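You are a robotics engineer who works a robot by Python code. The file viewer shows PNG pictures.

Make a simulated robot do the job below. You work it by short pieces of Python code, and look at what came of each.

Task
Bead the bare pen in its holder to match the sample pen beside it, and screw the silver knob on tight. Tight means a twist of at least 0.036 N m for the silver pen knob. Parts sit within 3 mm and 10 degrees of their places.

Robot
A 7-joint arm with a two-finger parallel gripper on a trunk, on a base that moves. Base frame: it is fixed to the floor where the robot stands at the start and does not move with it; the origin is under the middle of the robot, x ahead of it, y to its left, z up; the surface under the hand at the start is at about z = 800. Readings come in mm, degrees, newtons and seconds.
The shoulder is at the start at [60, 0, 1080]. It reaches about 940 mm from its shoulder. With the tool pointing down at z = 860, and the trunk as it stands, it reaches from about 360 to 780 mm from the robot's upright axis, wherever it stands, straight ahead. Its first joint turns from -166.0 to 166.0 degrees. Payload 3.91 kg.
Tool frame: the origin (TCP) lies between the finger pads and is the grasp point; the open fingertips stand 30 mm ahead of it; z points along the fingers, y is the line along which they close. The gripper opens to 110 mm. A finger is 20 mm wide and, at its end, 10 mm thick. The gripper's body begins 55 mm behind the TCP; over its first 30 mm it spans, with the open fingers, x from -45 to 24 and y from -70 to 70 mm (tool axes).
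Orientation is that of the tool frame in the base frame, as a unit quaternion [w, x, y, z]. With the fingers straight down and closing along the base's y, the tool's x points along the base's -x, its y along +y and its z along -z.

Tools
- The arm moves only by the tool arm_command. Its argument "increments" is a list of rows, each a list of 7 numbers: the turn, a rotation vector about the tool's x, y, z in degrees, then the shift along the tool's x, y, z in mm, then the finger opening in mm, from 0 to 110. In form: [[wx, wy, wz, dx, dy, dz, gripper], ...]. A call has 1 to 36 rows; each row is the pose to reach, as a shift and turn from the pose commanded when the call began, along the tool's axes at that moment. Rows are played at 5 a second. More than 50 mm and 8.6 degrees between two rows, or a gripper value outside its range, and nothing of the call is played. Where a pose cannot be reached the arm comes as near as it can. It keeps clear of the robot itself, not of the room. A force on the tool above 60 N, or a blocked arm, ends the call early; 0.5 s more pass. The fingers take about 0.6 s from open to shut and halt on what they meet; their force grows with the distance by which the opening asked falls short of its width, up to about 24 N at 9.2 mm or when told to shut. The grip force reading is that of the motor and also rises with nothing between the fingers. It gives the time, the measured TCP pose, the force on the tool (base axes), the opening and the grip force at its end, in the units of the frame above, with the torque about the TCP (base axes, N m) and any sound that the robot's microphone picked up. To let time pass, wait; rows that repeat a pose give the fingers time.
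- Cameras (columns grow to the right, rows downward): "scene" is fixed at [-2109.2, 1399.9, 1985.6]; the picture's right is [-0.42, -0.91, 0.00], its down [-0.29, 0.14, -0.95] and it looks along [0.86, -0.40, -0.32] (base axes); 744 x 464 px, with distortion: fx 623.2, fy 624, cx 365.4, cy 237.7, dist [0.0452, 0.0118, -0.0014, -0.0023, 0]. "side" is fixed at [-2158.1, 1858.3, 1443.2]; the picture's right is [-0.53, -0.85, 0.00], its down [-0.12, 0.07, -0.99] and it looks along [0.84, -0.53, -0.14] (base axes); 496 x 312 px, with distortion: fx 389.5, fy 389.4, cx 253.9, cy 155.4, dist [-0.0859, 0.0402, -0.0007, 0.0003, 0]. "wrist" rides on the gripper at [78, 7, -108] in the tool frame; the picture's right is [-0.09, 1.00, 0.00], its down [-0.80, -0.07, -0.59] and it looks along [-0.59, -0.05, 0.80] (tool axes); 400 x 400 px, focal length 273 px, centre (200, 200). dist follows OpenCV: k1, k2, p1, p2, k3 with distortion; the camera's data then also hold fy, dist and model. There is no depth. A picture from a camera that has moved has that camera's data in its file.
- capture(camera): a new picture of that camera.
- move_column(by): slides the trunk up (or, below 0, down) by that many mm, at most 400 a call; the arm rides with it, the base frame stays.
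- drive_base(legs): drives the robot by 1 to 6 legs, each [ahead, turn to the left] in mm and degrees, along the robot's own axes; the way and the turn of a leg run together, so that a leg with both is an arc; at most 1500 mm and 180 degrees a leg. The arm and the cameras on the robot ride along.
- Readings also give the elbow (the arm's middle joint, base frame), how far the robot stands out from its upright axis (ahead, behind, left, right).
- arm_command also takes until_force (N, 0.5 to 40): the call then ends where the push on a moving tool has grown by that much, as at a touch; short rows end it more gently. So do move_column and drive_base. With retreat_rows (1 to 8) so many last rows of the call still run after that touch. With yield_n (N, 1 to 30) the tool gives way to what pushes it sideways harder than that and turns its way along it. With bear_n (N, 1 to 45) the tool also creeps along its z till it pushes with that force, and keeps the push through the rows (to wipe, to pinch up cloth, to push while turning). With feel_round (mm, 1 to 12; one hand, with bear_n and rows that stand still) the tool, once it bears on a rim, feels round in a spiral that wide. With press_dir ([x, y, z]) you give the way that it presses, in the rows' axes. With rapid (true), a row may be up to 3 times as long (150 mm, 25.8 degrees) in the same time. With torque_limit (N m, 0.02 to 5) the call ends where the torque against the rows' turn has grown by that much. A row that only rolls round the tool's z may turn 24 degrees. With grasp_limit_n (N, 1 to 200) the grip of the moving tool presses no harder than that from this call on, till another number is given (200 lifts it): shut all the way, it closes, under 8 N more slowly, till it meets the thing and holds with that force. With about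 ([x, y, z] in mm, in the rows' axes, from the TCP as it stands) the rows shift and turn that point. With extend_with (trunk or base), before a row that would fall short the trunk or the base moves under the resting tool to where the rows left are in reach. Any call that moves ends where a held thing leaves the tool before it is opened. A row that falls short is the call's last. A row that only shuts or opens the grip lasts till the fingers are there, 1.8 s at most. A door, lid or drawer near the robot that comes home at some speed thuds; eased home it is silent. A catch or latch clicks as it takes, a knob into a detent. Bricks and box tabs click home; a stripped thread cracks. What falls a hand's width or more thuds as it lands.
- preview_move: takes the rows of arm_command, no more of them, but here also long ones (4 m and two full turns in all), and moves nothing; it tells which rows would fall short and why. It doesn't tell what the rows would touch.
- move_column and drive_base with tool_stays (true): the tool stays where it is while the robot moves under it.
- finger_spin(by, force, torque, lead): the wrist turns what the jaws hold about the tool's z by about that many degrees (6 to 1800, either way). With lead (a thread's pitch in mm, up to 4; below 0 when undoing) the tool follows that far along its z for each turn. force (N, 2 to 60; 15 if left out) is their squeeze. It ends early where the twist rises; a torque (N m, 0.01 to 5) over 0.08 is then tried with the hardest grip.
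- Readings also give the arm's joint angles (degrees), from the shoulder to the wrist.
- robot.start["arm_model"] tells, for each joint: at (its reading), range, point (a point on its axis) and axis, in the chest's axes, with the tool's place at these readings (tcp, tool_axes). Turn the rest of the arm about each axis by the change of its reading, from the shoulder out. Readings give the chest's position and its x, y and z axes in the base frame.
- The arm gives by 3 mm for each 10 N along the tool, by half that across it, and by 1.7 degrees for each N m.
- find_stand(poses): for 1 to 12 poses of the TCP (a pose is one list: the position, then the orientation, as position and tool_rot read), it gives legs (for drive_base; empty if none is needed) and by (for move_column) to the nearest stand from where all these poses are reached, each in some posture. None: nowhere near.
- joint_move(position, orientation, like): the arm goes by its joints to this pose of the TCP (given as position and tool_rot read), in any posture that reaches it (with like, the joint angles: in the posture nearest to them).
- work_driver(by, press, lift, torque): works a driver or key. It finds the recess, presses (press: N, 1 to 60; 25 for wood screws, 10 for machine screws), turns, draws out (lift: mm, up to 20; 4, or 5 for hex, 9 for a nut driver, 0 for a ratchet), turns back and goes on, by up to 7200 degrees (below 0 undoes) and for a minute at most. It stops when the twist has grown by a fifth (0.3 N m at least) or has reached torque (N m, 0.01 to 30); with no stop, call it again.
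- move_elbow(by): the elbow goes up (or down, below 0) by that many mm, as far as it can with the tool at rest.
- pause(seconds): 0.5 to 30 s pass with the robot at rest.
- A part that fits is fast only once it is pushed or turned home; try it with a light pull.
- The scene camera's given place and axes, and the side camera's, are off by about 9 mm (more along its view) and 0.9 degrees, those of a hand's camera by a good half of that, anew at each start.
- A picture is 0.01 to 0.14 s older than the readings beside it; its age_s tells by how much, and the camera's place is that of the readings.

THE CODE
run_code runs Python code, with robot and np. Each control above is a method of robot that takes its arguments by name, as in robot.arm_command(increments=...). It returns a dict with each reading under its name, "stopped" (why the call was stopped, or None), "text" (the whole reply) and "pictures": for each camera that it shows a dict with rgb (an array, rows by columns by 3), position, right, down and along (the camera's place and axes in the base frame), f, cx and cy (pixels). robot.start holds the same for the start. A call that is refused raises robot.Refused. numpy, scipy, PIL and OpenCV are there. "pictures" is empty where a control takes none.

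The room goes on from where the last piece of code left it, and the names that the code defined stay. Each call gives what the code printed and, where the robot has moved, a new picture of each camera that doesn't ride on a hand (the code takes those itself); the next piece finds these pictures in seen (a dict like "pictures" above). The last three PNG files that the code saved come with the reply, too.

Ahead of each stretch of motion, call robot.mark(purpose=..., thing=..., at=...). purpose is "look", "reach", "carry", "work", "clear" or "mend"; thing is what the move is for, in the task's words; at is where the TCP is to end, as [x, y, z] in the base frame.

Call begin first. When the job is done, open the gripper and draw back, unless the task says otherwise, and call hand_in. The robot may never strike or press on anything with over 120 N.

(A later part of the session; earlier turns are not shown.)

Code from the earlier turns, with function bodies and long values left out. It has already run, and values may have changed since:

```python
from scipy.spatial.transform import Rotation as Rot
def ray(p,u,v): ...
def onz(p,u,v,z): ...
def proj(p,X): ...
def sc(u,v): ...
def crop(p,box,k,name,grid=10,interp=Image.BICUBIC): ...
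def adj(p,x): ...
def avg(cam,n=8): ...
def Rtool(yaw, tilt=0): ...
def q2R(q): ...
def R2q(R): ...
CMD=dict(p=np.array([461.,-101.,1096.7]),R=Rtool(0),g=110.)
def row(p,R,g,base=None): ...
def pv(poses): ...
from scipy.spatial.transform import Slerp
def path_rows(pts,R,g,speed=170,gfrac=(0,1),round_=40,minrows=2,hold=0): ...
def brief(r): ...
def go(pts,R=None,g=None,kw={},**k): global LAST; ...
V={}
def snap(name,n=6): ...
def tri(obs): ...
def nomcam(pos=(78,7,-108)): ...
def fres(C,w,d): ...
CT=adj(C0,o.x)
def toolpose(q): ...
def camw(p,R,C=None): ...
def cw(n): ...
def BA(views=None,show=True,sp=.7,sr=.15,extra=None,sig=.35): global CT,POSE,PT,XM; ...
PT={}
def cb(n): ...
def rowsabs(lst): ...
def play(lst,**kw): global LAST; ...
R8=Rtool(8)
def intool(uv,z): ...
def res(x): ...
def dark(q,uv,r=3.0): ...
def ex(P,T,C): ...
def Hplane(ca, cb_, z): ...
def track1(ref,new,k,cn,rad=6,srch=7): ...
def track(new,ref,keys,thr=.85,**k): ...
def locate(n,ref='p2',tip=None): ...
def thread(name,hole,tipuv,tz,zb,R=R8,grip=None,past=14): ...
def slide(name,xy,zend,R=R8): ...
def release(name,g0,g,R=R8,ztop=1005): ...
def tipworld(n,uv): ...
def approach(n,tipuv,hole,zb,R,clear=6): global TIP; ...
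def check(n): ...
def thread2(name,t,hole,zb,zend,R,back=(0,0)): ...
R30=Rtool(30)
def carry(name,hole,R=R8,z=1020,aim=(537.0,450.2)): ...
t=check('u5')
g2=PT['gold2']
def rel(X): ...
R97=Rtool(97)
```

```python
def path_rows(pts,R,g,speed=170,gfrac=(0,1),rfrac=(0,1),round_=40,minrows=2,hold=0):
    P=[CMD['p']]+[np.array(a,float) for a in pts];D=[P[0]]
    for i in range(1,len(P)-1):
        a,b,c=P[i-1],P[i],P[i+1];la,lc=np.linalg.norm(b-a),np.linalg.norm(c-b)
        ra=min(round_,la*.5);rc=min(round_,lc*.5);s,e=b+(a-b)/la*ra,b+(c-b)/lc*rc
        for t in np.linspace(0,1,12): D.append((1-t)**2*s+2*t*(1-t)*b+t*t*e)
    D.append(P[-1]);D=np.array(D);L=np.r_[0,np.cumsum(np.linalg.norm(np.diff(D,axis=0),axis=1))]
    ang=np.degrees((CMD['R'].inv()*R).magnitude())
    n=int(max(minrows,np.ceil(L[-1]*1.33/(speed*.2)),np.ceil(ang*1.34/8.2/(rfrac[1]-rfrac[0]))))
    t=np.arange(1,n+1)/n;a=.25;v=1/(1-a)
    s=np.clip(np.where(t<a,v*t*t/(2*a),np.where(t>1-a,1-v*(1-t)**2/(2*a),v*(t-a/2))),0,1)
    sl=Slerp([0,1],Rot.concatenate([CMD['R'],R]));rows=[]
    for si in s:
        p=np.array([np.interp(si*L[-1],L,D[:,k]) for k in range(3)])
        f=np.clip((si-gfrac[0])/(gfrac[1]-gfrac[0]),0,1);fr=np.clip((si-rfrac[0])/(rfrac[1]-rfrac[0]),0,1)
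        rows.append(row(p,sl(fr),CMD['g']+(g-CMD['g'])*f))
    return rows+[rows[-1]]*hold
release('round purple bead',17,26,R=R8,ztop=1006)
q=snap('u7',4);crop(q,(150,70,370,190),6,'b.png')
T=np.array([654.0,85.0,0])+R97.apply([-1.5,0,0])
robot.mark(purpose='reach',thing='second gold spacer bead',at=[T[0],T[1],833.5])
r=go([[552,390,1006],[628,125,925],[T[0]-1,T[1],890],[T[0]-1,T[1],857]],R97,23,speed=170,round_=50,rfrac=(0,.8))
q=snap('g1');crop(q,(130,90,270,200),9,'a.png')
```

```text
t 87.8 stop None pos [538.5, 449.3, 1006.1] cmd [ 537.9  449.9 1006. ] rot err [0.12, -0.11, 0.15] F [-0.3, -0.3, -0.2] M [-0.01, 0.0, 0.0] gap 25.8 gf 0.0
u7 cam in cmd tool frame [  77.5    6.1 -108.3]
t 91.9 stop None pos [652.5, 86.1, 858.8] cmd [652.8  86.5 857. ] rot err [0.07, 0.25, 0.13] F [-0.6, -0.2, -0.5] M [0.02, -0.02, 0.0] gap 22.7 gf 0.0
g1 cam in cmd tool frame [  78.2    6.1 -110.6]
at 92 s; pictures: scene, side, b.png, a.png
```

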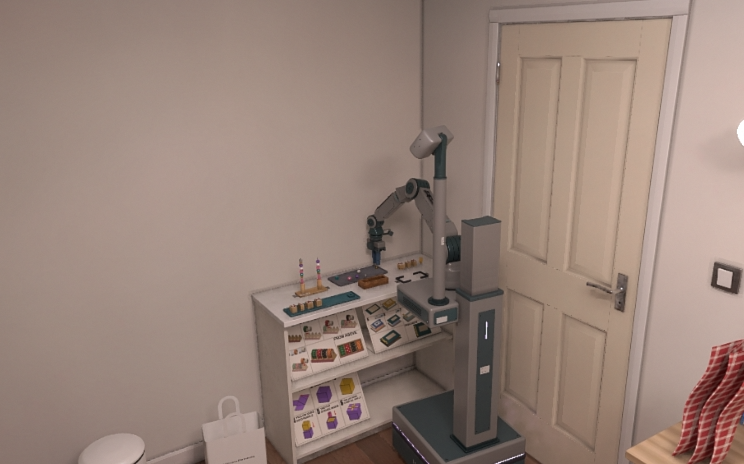

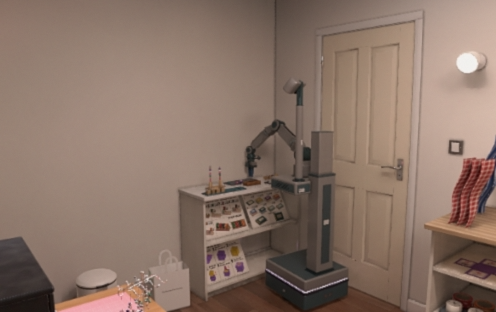

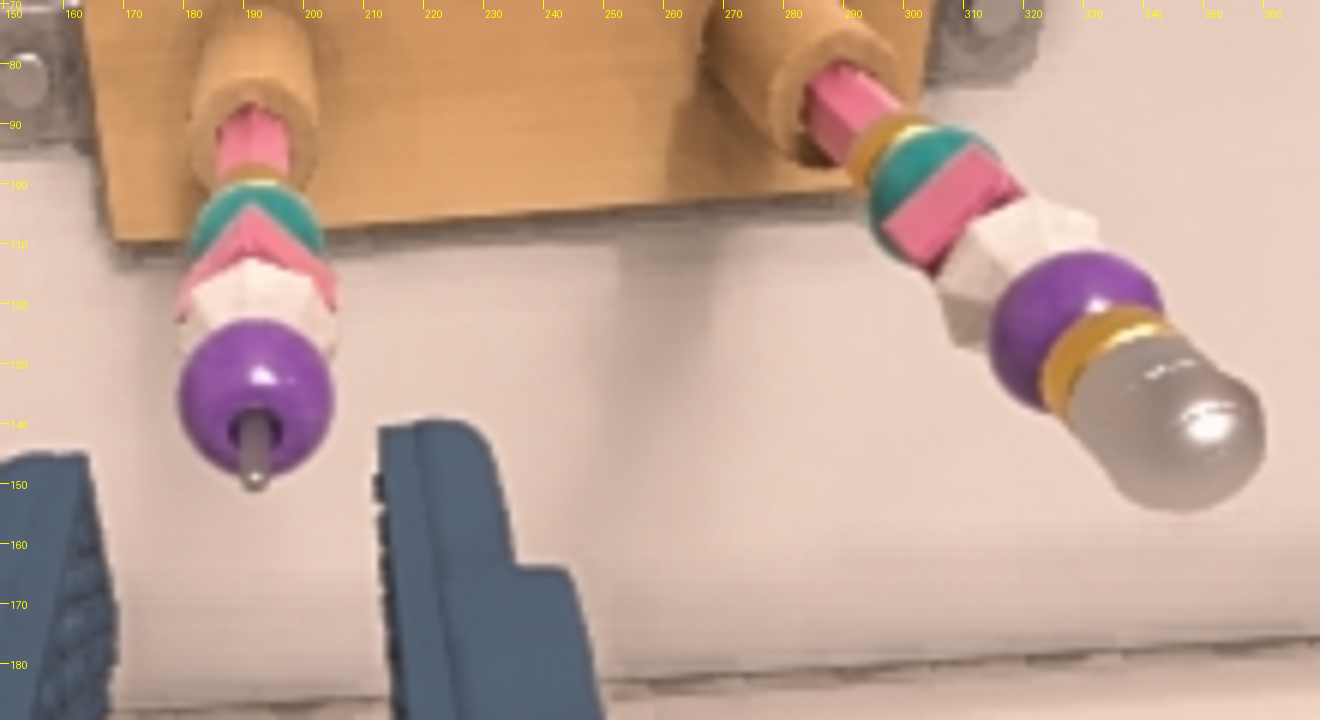

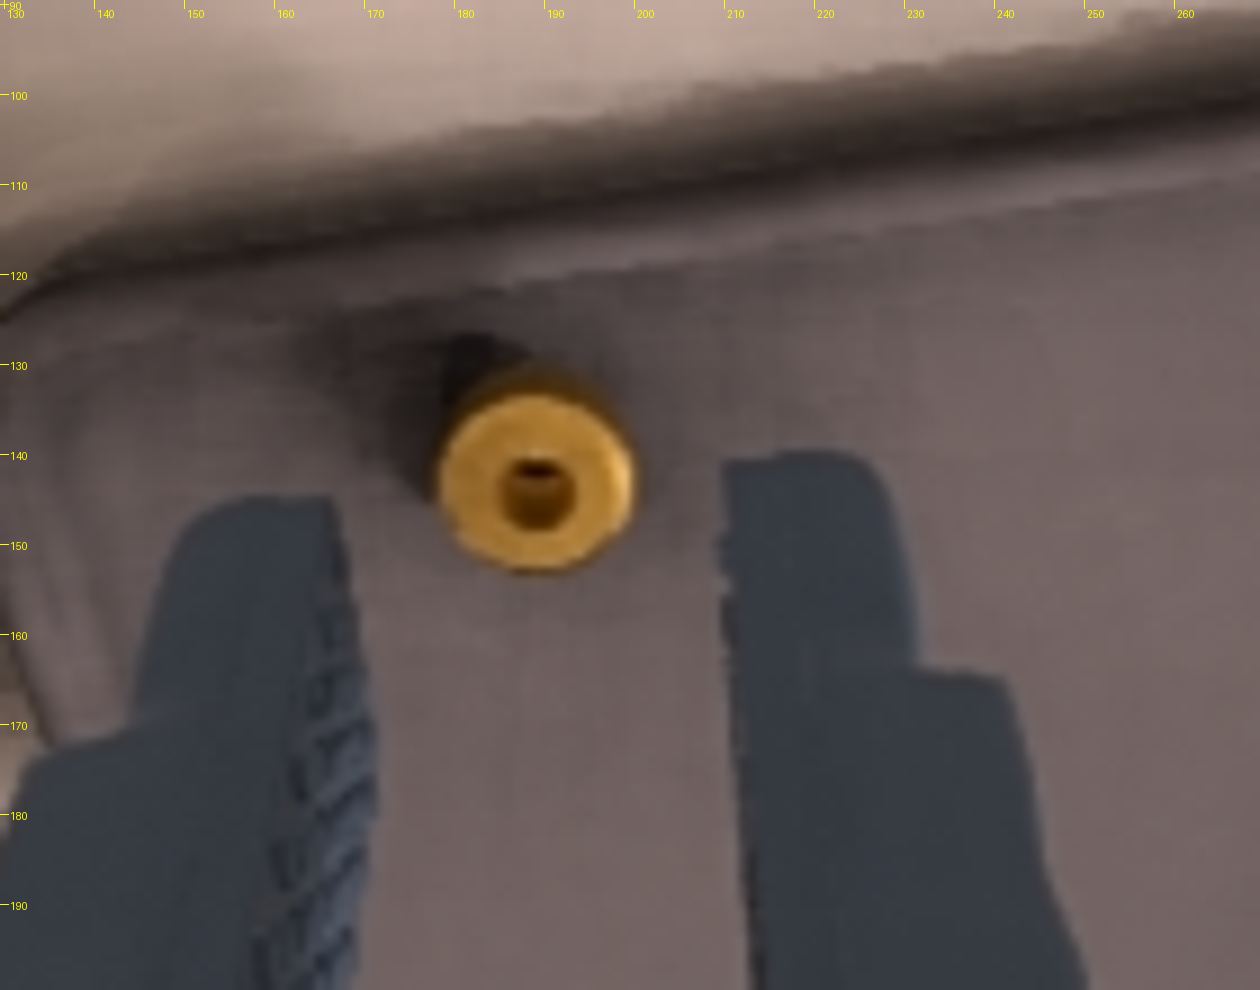

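```python
t=intool((189.3,144.5),48);print(t,'rim',intool((189,120.5),52))
p0=CMD['p'].copy();d=R97.apply([t[0]-1.0,t[1],0])
r=play([(np.r_[(p0+d*min(1,(i+1)/2))[:2],z],R97,23) for i,z in enumerate((854,849,844,840,837,835.3,834.2,833.5))],until_force=3)
q=snap('g2');crop(q,(130,110,270,220),9,'a.png')
```

```text
[ 0.1 -0.7 48. ] rim [14.2  0.6 52. ]
t 93.9 stop None pos [653.8, 86.1, 835.9] cmd [653.4  87.5 833.5] rot err [-0.02, 0.32, 0.06] F [0.0, -0.8, 0.6] M [-0.01, 0.01, 0.0] gap 22.7 gf 0.0
g2 cam in cmd tool frame [  78.5    4.8 -110. ]
at 94 s; pictures: scene, side, a.png
```

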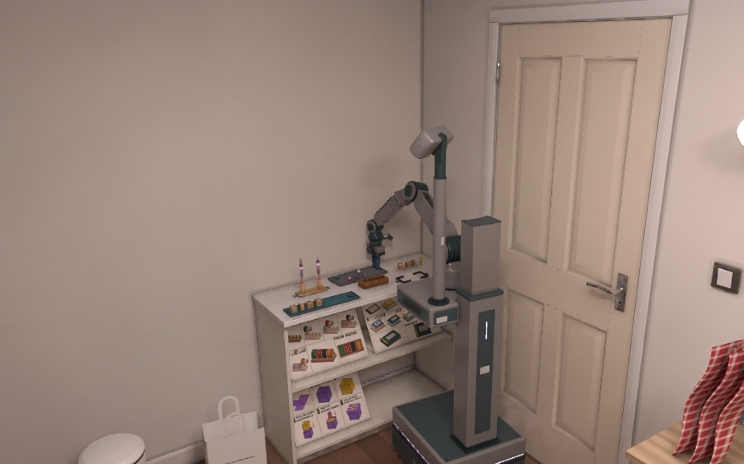

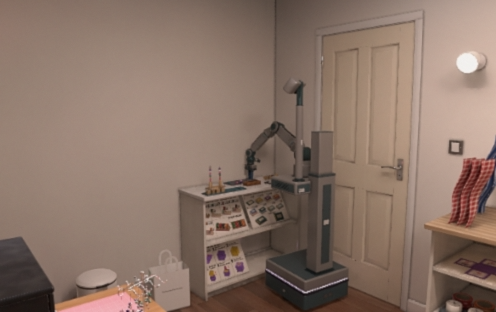

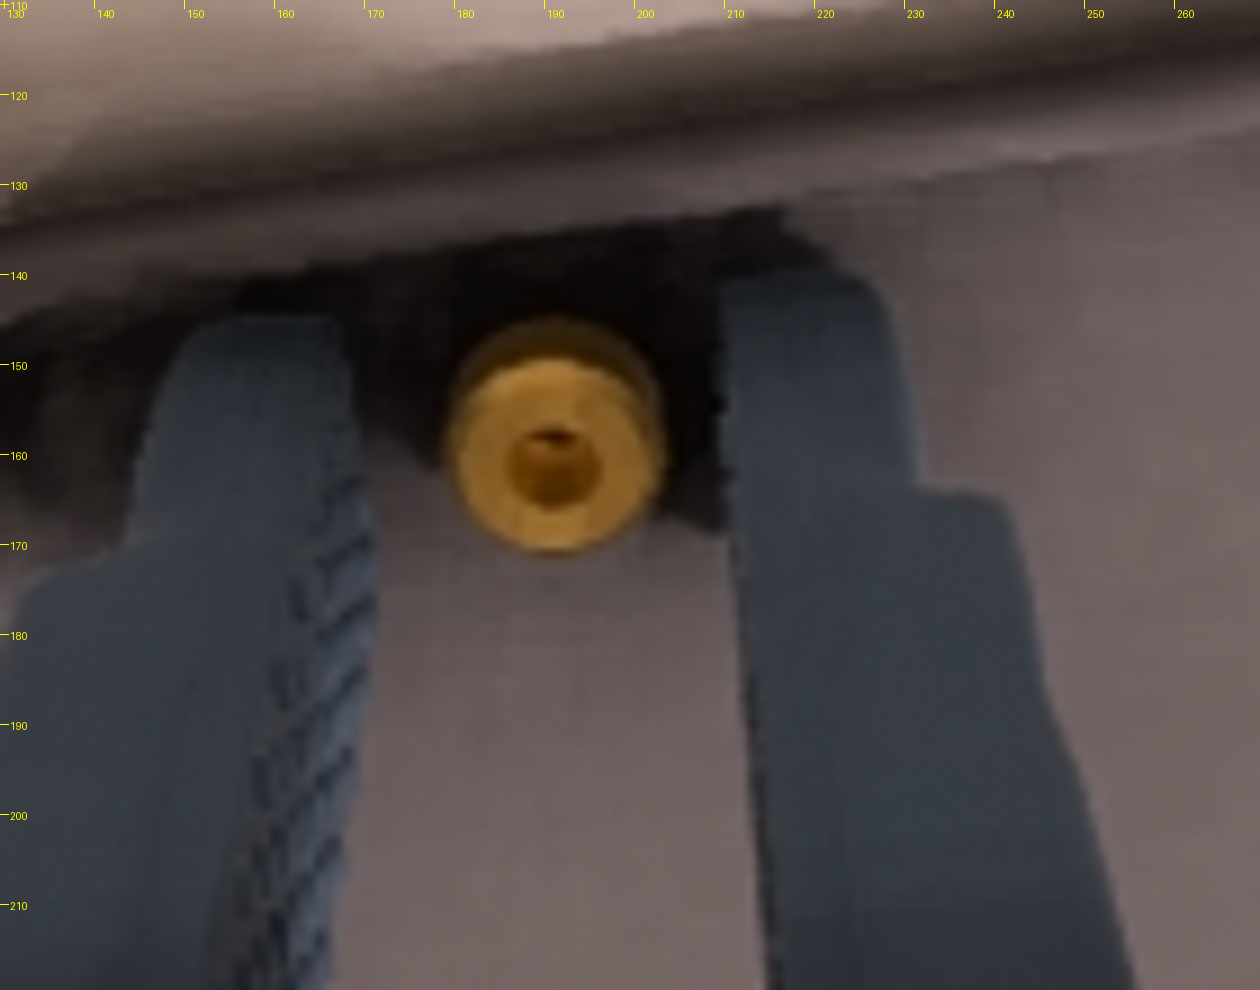

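```python
t=intool((191.1,161.4),24.5);print(t)
P=CMD['p']+R97.apply([0,.6,0])
r=play([(P,R97,g) for g in (19,16,14,10,4,4)])
q=snap('g3');crop(q,(150,125,230,200),14,'b.png')
```

```text
[ 0.8  0.9 24.5]
t 95.3 stop None pos [652.5, 85.4, 834.1] cmd [652.8  87.4 833.5] rot err [-0.1, 0.24, 0.06] F [0.2, 0.5, 0.6] M [-0.03, 0.0, 0.01] gap 12.6 gf 20.3
g3 cam in cmd tool frame [  78.8    6.9 -109. ]
at 95 s; pictures: scene, side, b.png
```

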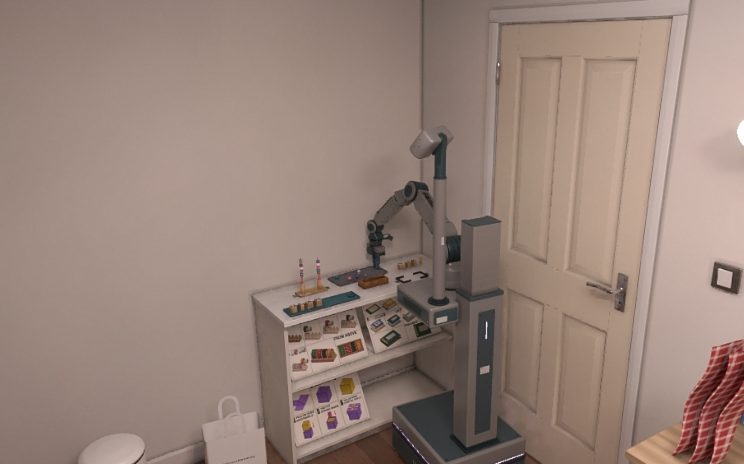

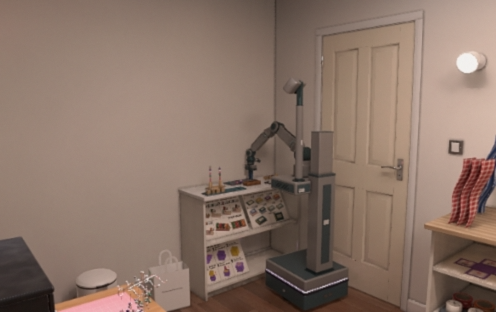

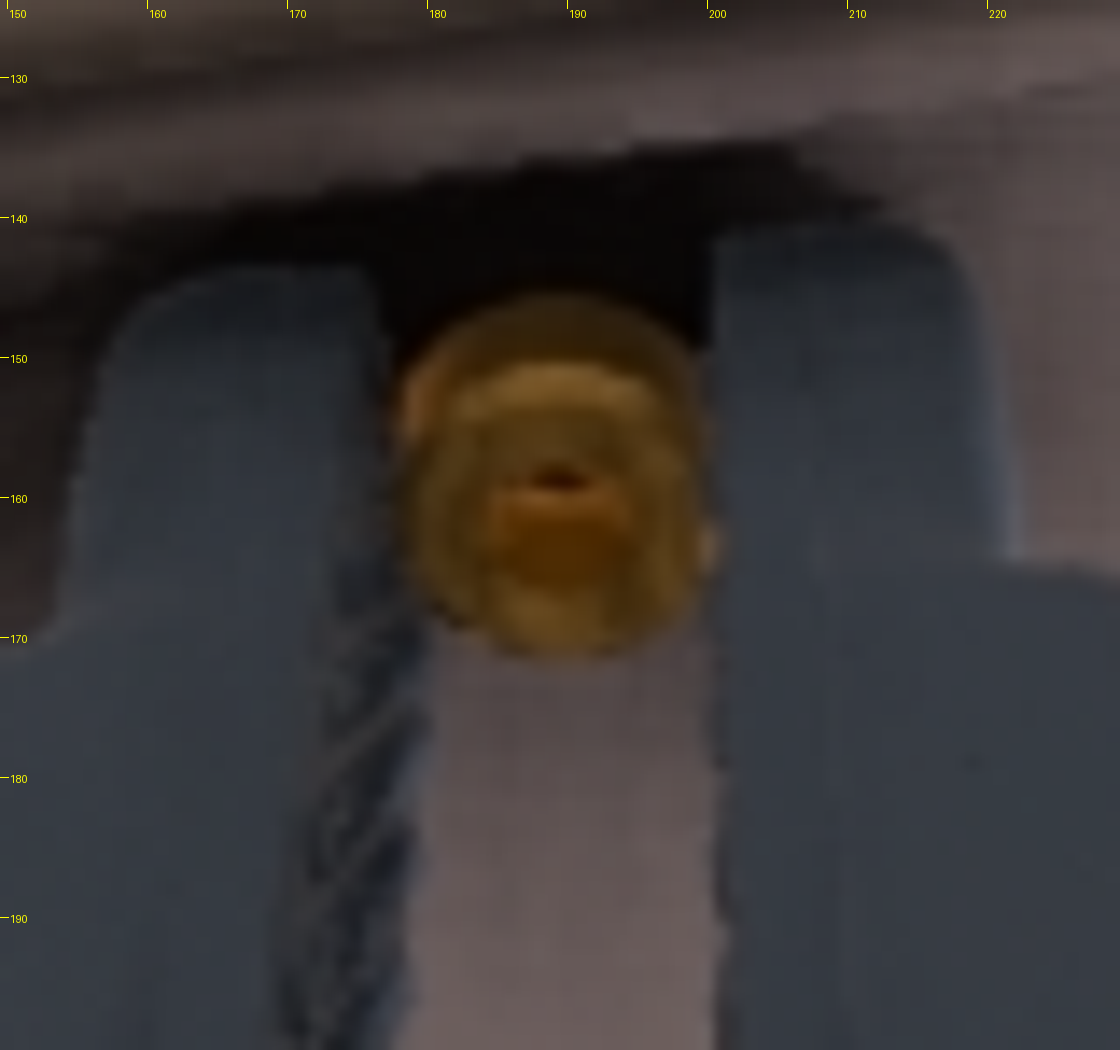

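```python
h=intool((189.5,162.2),24.3);print(h)
R45=Rtool(45)
tg=np.r_[np.array([537.5,450.5])-R45.apply([h[0],0,0])[:2],1020]
robot.mark(purpose='carry',thing='second gold spacer bead onto the bare pen',at=tg.round(1).tolist())
r=go([[651,88,880],[612,150,930],[552,375,1023],tg],R45,None,speed=185,round_=50,rfrac=(.25,.97))
q=snap('g4');crop(q,(140,70,260,190),9,'b.png');locate('g4')
```

```text
[ 0.5 -0.1 24.3]
t 99.0 stop None pos [537.8, 449.6, 1018.8] cmd [ 537.8  450.8 1020. ] rot err [-0.15, 0.06, 0.03] F [-0.3, 0.2, 0.0] M [0.0, -0.02, -0.03] gap 12.6 gf 20.5
g4 cam in cmd tool frame [  78.7    6.1 -109.1]
g4 ['scrA', 'scrB', 'lab1', 'lab2', 'lab3', 'lab4', 'plB'] pose-cmd [-0.2 -1.8 -0.6] rms 0.53 tip in tool [1.08, 0.67, 53.07] px [191.4 139.5]
at 99 s; pictures: scene, side, b.png
```

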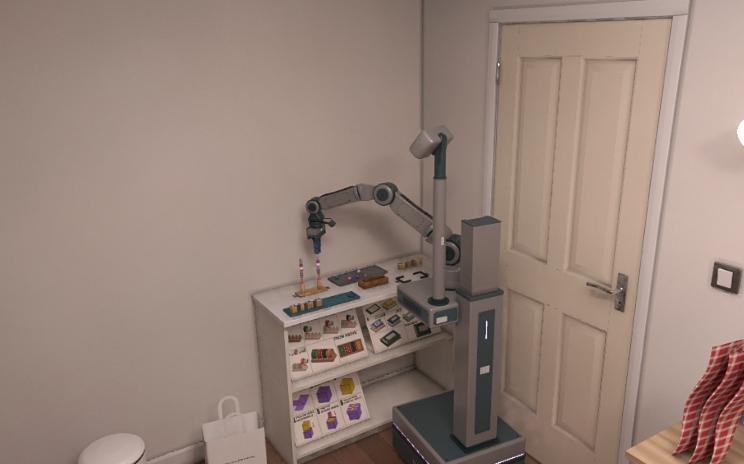

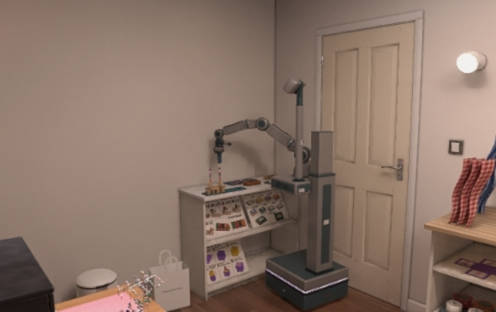

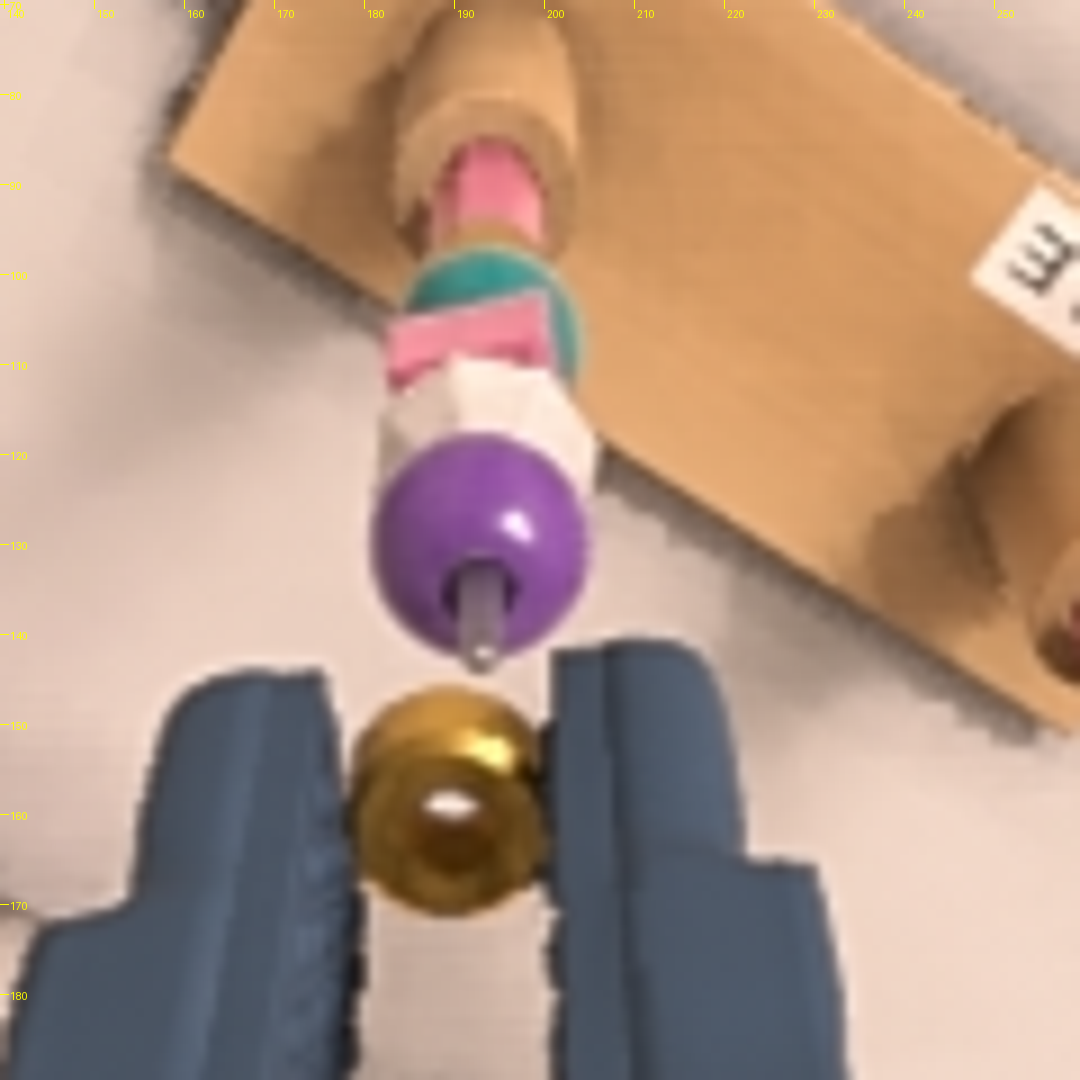

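```python
print(intool((189.5,158.4),27.4))
approach('g4',(192.9,142.3),(1.0,0),30.8,R45)
t=check('g5')
if np.hypot(t[0]-1.0,t[1])<1.4:
    r=thread2('second gold spacer bead',t,(1.0,0),30.8,984.2,R45,back=(0,0))
    q=snap('g6');crop(q,(140,110,260,230),8,'a.png')
```

```text
[ 1.2 -0.  27.4]
tip world [537.3 450.5 966.4]
tip tool [-1.   1.4 53.1]
t 100.4 stop None pos [538.0, 453.3, 1003.2] cmd [ 538.2  453.2 1003.7] rot err [-0.04, 0.11, 0.03] F [-0.1, 0.1, 0.0] M [-0.01, 0.0, -0.02] gap 12.6 gf 20.1
g5 cam in cmd tool frame [  76.3    7.2 -108.5]
g5 ['scrA', 'scrB', 'lab1', 'lab2', 'lab3', 'lab4', 'plB'] pose-cmd [-0.4 -0.6 -0.7] rms 0.75 tip in tool [3.77, -1.85, 36.67] px [186.3 147.4]
TIP in tool [1.73, -1.09, 36.66] rod px [array([188. , 150.4]), array([188.4, 143.1]), array([188.7, 136.5])]
t 103.1 stop None pos [539.0, 449.4, 986.4] cmd [538.4 451.9 984.2] rot err [-0.04, 0.11, 0.03] F [0.6, -1.0, 2.7] M [0.01, 0.0, -0.01] gap 12.6 gf 20.4
g6 cam in cmd tool frame [  78.2    4.4 -109.3]
at 103 s; pictures: scene, side, b.png, a.png
```

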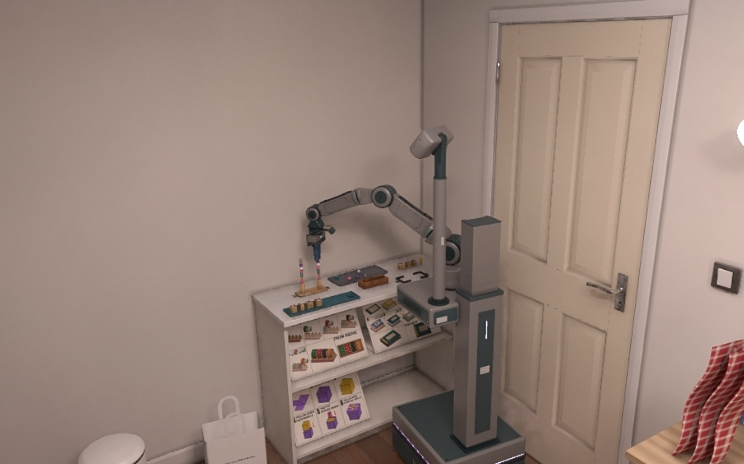

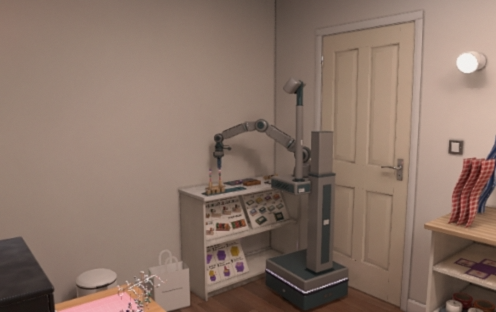

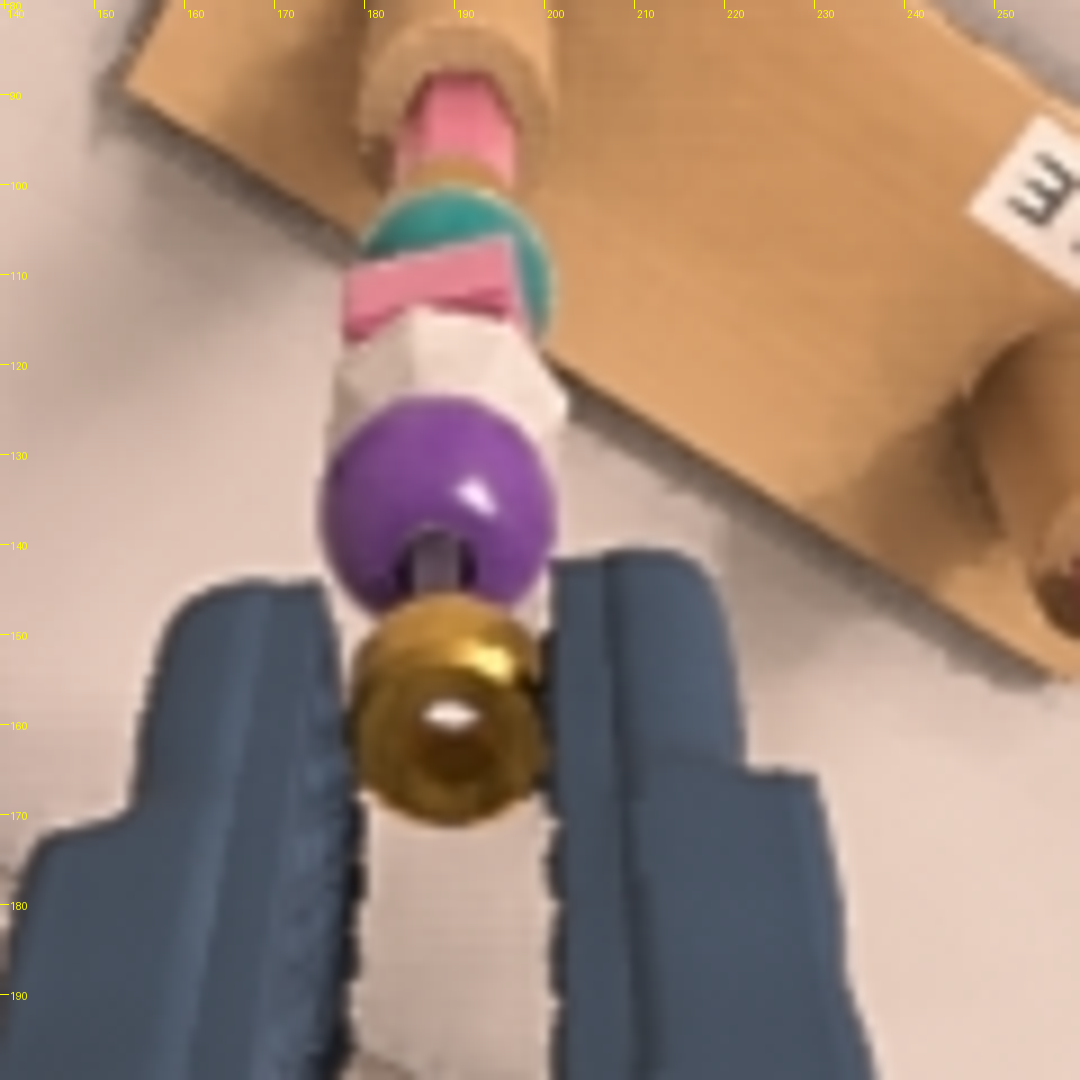

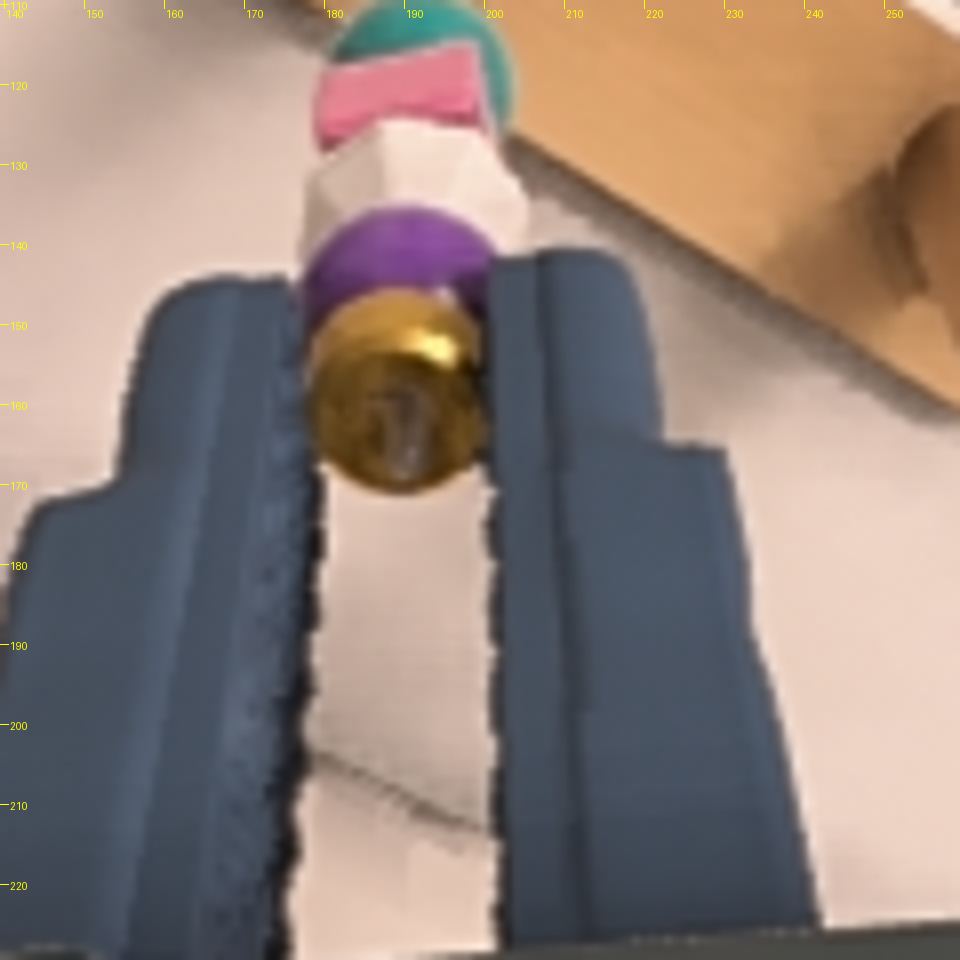

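```python
P=CMD['p'].copy();robot.mark(purpose='clear',thing='second gold spacer bead',at=[P[0],P[1],1008])
r=play([(P+[0,0,.6],R45,14),(P+[0,0,.8],R45,21),(P+[0,0,4],R45,27),(P+[0,0,12],R45,27),(P+[0,0,20],R45,27),(P+[0,0,24],R45,27)])
q=snap('g7',8);crop(q,(150,80,330,225),7,'b.png');locate('g7')
T=np.array([573.7,183.9])
robot.mark(purpose='reach',thing='silver knob',at=[T[0],T[1],836])
r=go([[545,390,1008],[T[0]-1,T[1]+5,915],[T[0],T[1],866]],R30,27,speed=160,round_=50)
q=snap('k1',8);crop(q,(140,100,240,190),12,'a.png')
```

```text
t 105.0 stop None pos [538.4, 451.6, 1008.6] cmd [ 538.4  451.9 1008.2] rot err [-0.19, 0.17, 0.03] F [-0.3, 0.3, 0.2] M [0.02, -0.04, 0.01] gap 27.0 gf 0.1
g7 cam in cmd tool frame [  76.3    7.  -109.4]
g7 ['scrA', 'scrB', 'lab1', 'lab2', 'lab3', 'lab4', 'plB'] pose-cmd [ 0.5 -0.1 -0. ] rms 0.44 tip in tool [3.95, -0.51, 41.83] px [188.7 143.1]
t 108.2 stop None pos [574.8, 183.8, 867.4] cmd [573.7 183.9 866. ] rot err [0.02, 0.36, 0.27] F [0.1, -0.2, 0.3] M [-0.02, 0.01, -0.03] gap 27.0 gf 0.2
k1 cam in cmd tool frame [  74.9    7.6 -110.3]
at 108 s; pictures: scene, side, b.png, a.png
```

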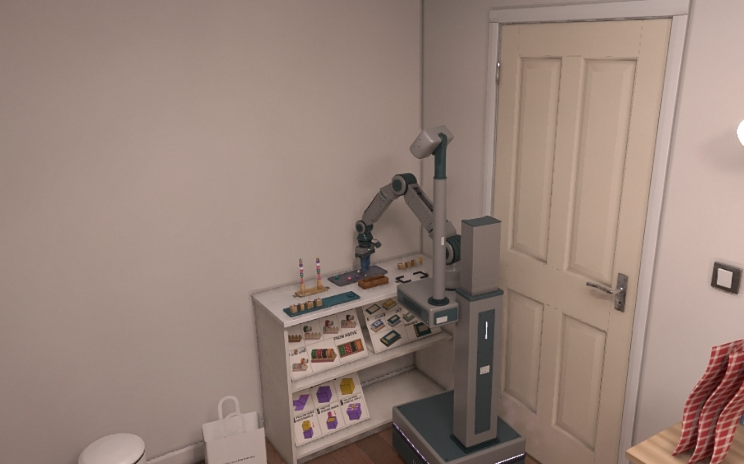

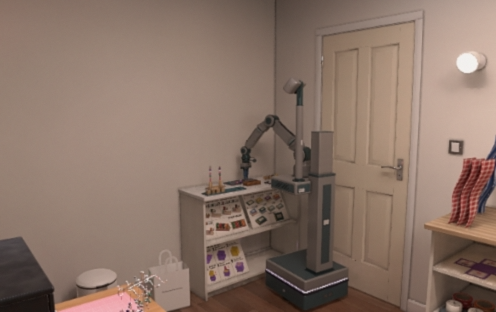

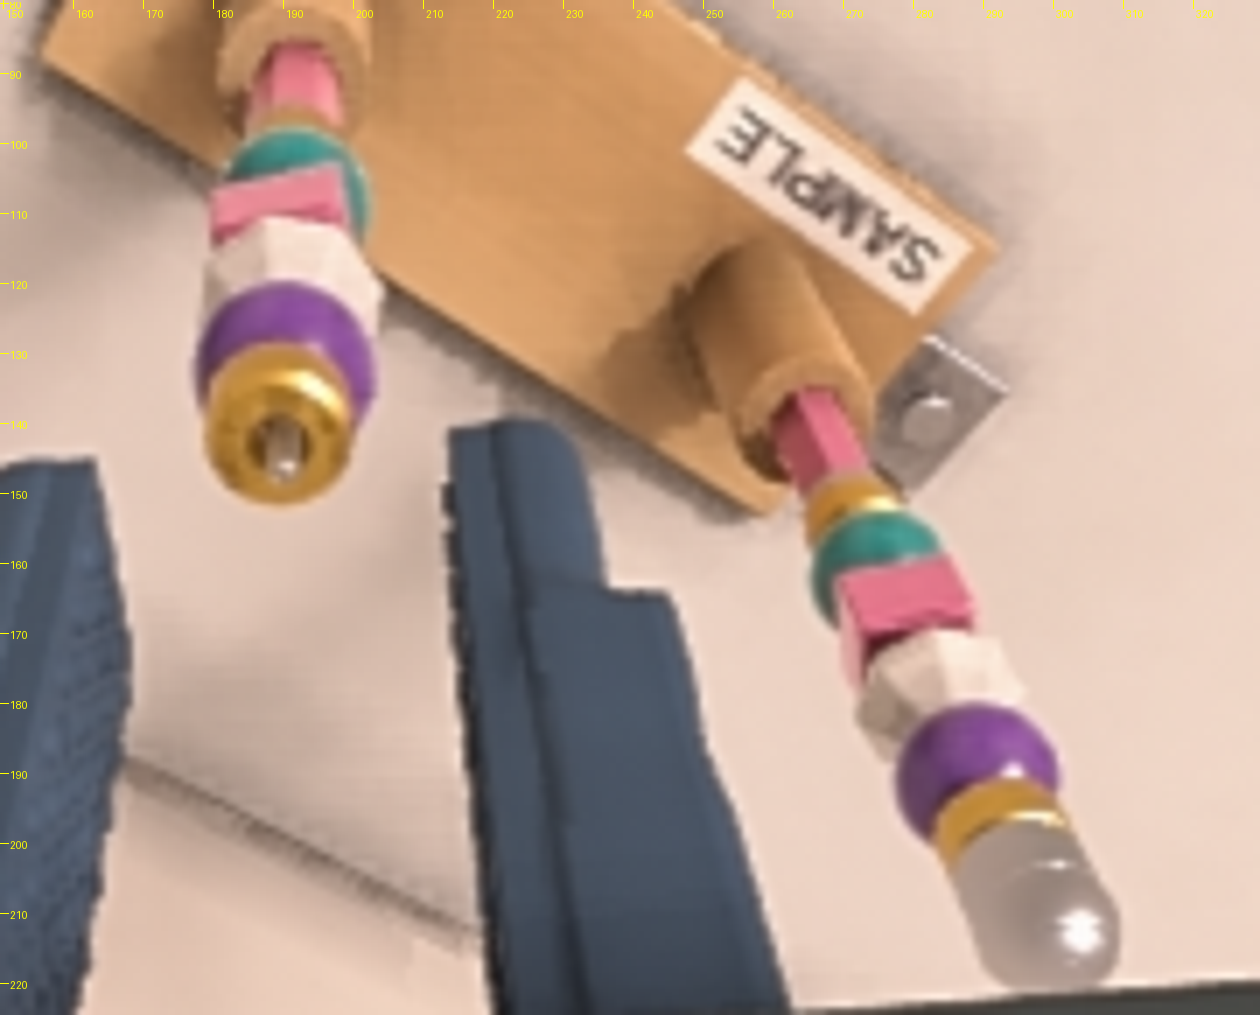

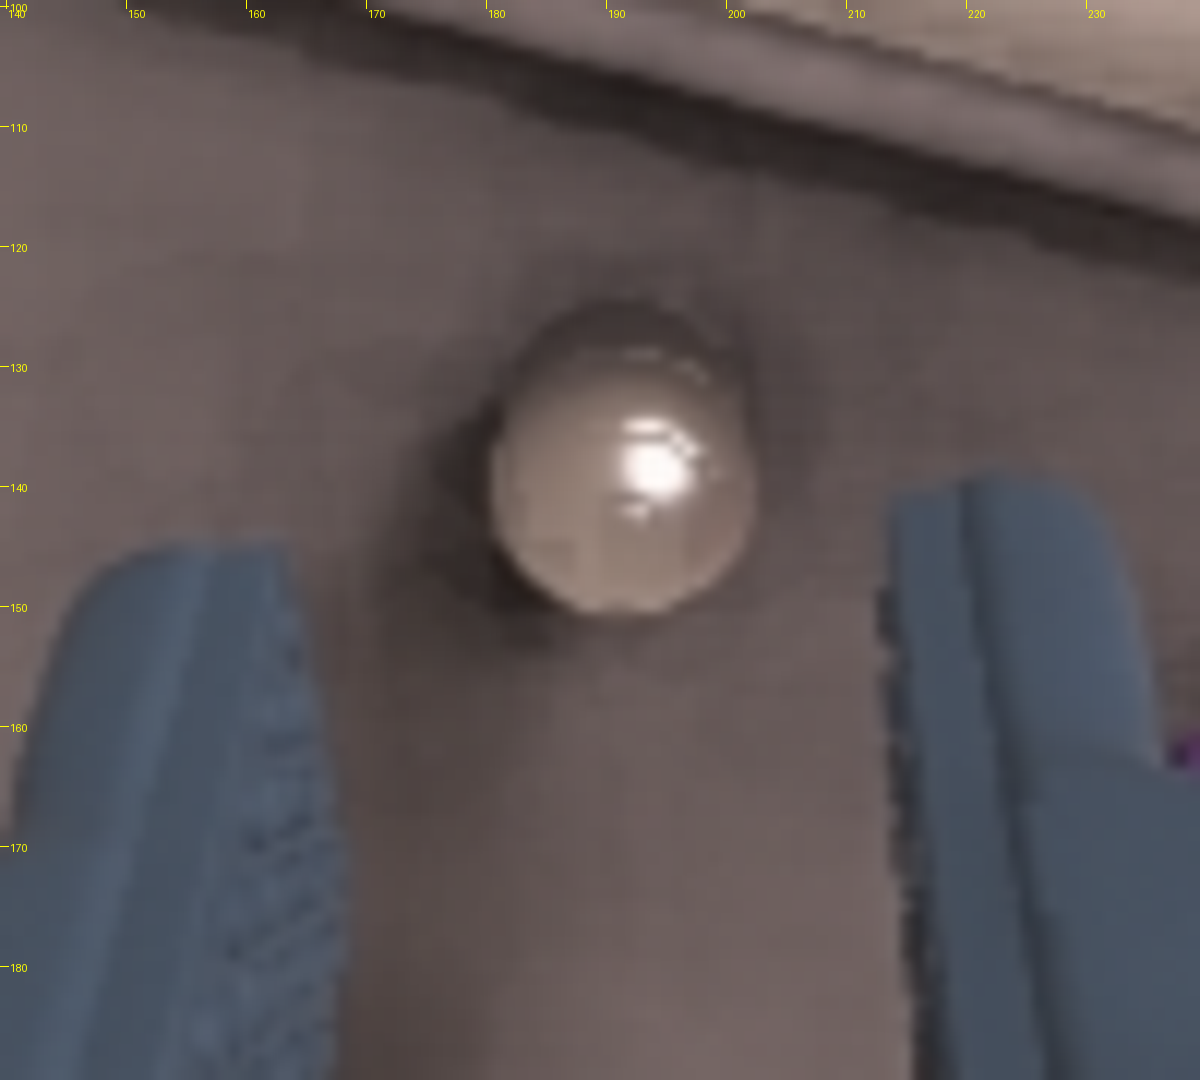

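```python
print('base near edge',intool((191.4,124.3),64))
for z in (50,52,54,56): print(intool((191.4,139.9),z))
# dome centre from other views
print(tri([(cb('m2'),(324.5,16)),(cw('k1'),(191.4,139.9)),(cw('w1'),(264.5,182.5)),(cb('m1'),(261.6,112.9)),(cb('p1'),(26.6,130.7))]))
print('sample dome',tri([(cb('p2'),(338,139)),(cb('p3'),(366,167)),(cb('c4'),(281.5,211)),(cb('g7'),(298.8,211.5))]))
print('tip now',onz(cb('g7'),190.1,146.2,966.4))
```

```text
base near edge [ 7.   1.2 64. ]
[ 2.2  0.8 50. ]
[ 1.3  0.7 52. ]
[ 0.4  0.6 54. ]
[-0.5  0.5 56. ]
(array([573.3, 184.1, 814.5]), [array([0.6, 0.6]), array([-1. , -0.3]), array([ 1.2, -0.6]), array([-0.2, -0.2]), array([0.3, 0.4])])
sample dome (array([526.1, 541.1, 970. ]), [array([0.9, 0.4]), array([-1.3,  0. ]), array([ 0.5, -0.3]), array([-0.1,  0. ])])
tip now [537.4 450.5 966.4]
at 108 s; pictures: none, as the robot has not moved
```

```python
p0=CMD['p'].copy();d=R30.apply([.4,.7,0])
r=play([(np.r_[(p0+d*min(1,(i+1)/2))[:2],z],R30,g) for i,(z,g) in enumerate(((862,27),(854,26),(846,24),(840,22),(837,22),(835.7,22)))])
q=snap('k2',8);crop(q,(150,125,230,200),14,'a.png')
def circ(x,y,z,r=7): return np.array([proj(CT,[x+r*np.cos(a),y+r*np.sin(a),z]) for a in np.linspace(0,2*np.pi,73)])
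print('on axis: base top v',circ(0,0,33.3)[:,1].min().round(2),'dome centre',proj(CT,[0,0,22.3]))
```

```text
t 110.1 stop None pos [572.6, 184.7, 835.7] cmd [573.  184.3 835.7] rot err [0.0, 0.0, -0.2] F [-0.3, 0.9, 0.9] M [-0.03, 0.0, 0.04] gap 21.8 gf 0.1
k2 cam in cmd tool frame [  78.1    7.  -108.6]
on axis: base top v 144.59 dome centre [189.7 164.7]
at 110 s; pictures: scene, side, a.png
```

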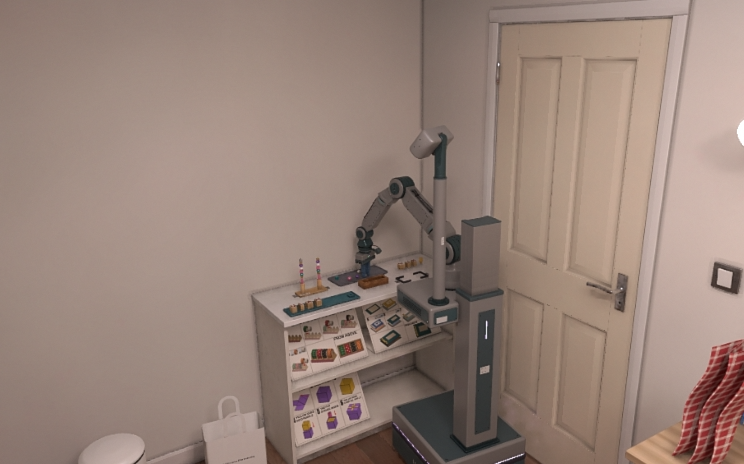

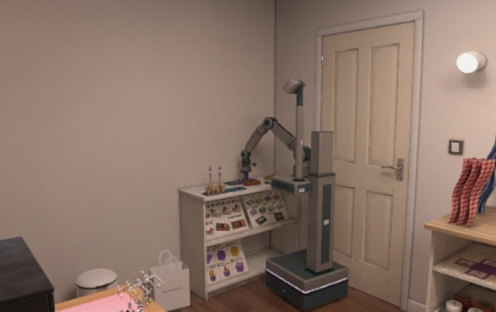

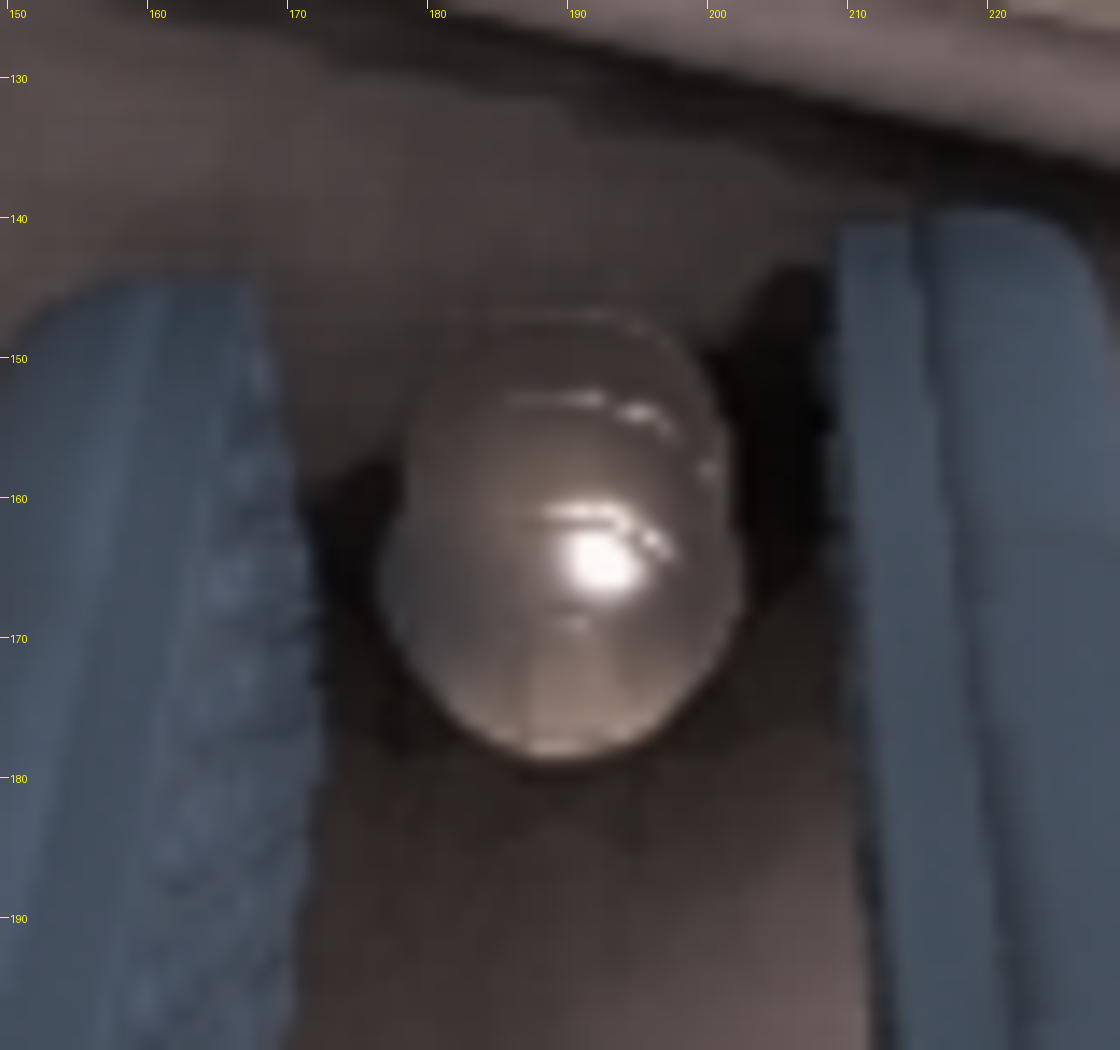

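```python
P=CMD['p']+R30.apply([-.5,0,0])
r=play([(P,R30,g) for g in (19,16.5,14.5,10,4,4)])
q=snap('k3',8);crop(q,(150,125,230,200),14,'b.png')
```

```text
t 111.7 stop None pos [572.8, 185.1, 835.4] cmd [573.4 184.6 835.7] rot err [-0.03, 0.11, -0.2] F [-0.6, -0.7, -0.1] M [0.0, 0.01, -0.06] gap 12.9 gf 23.8
k3 cam in cmd tool frame [  78.2    7.3 -108.4]
at 112 s; pictures: scene, side, b.png
```

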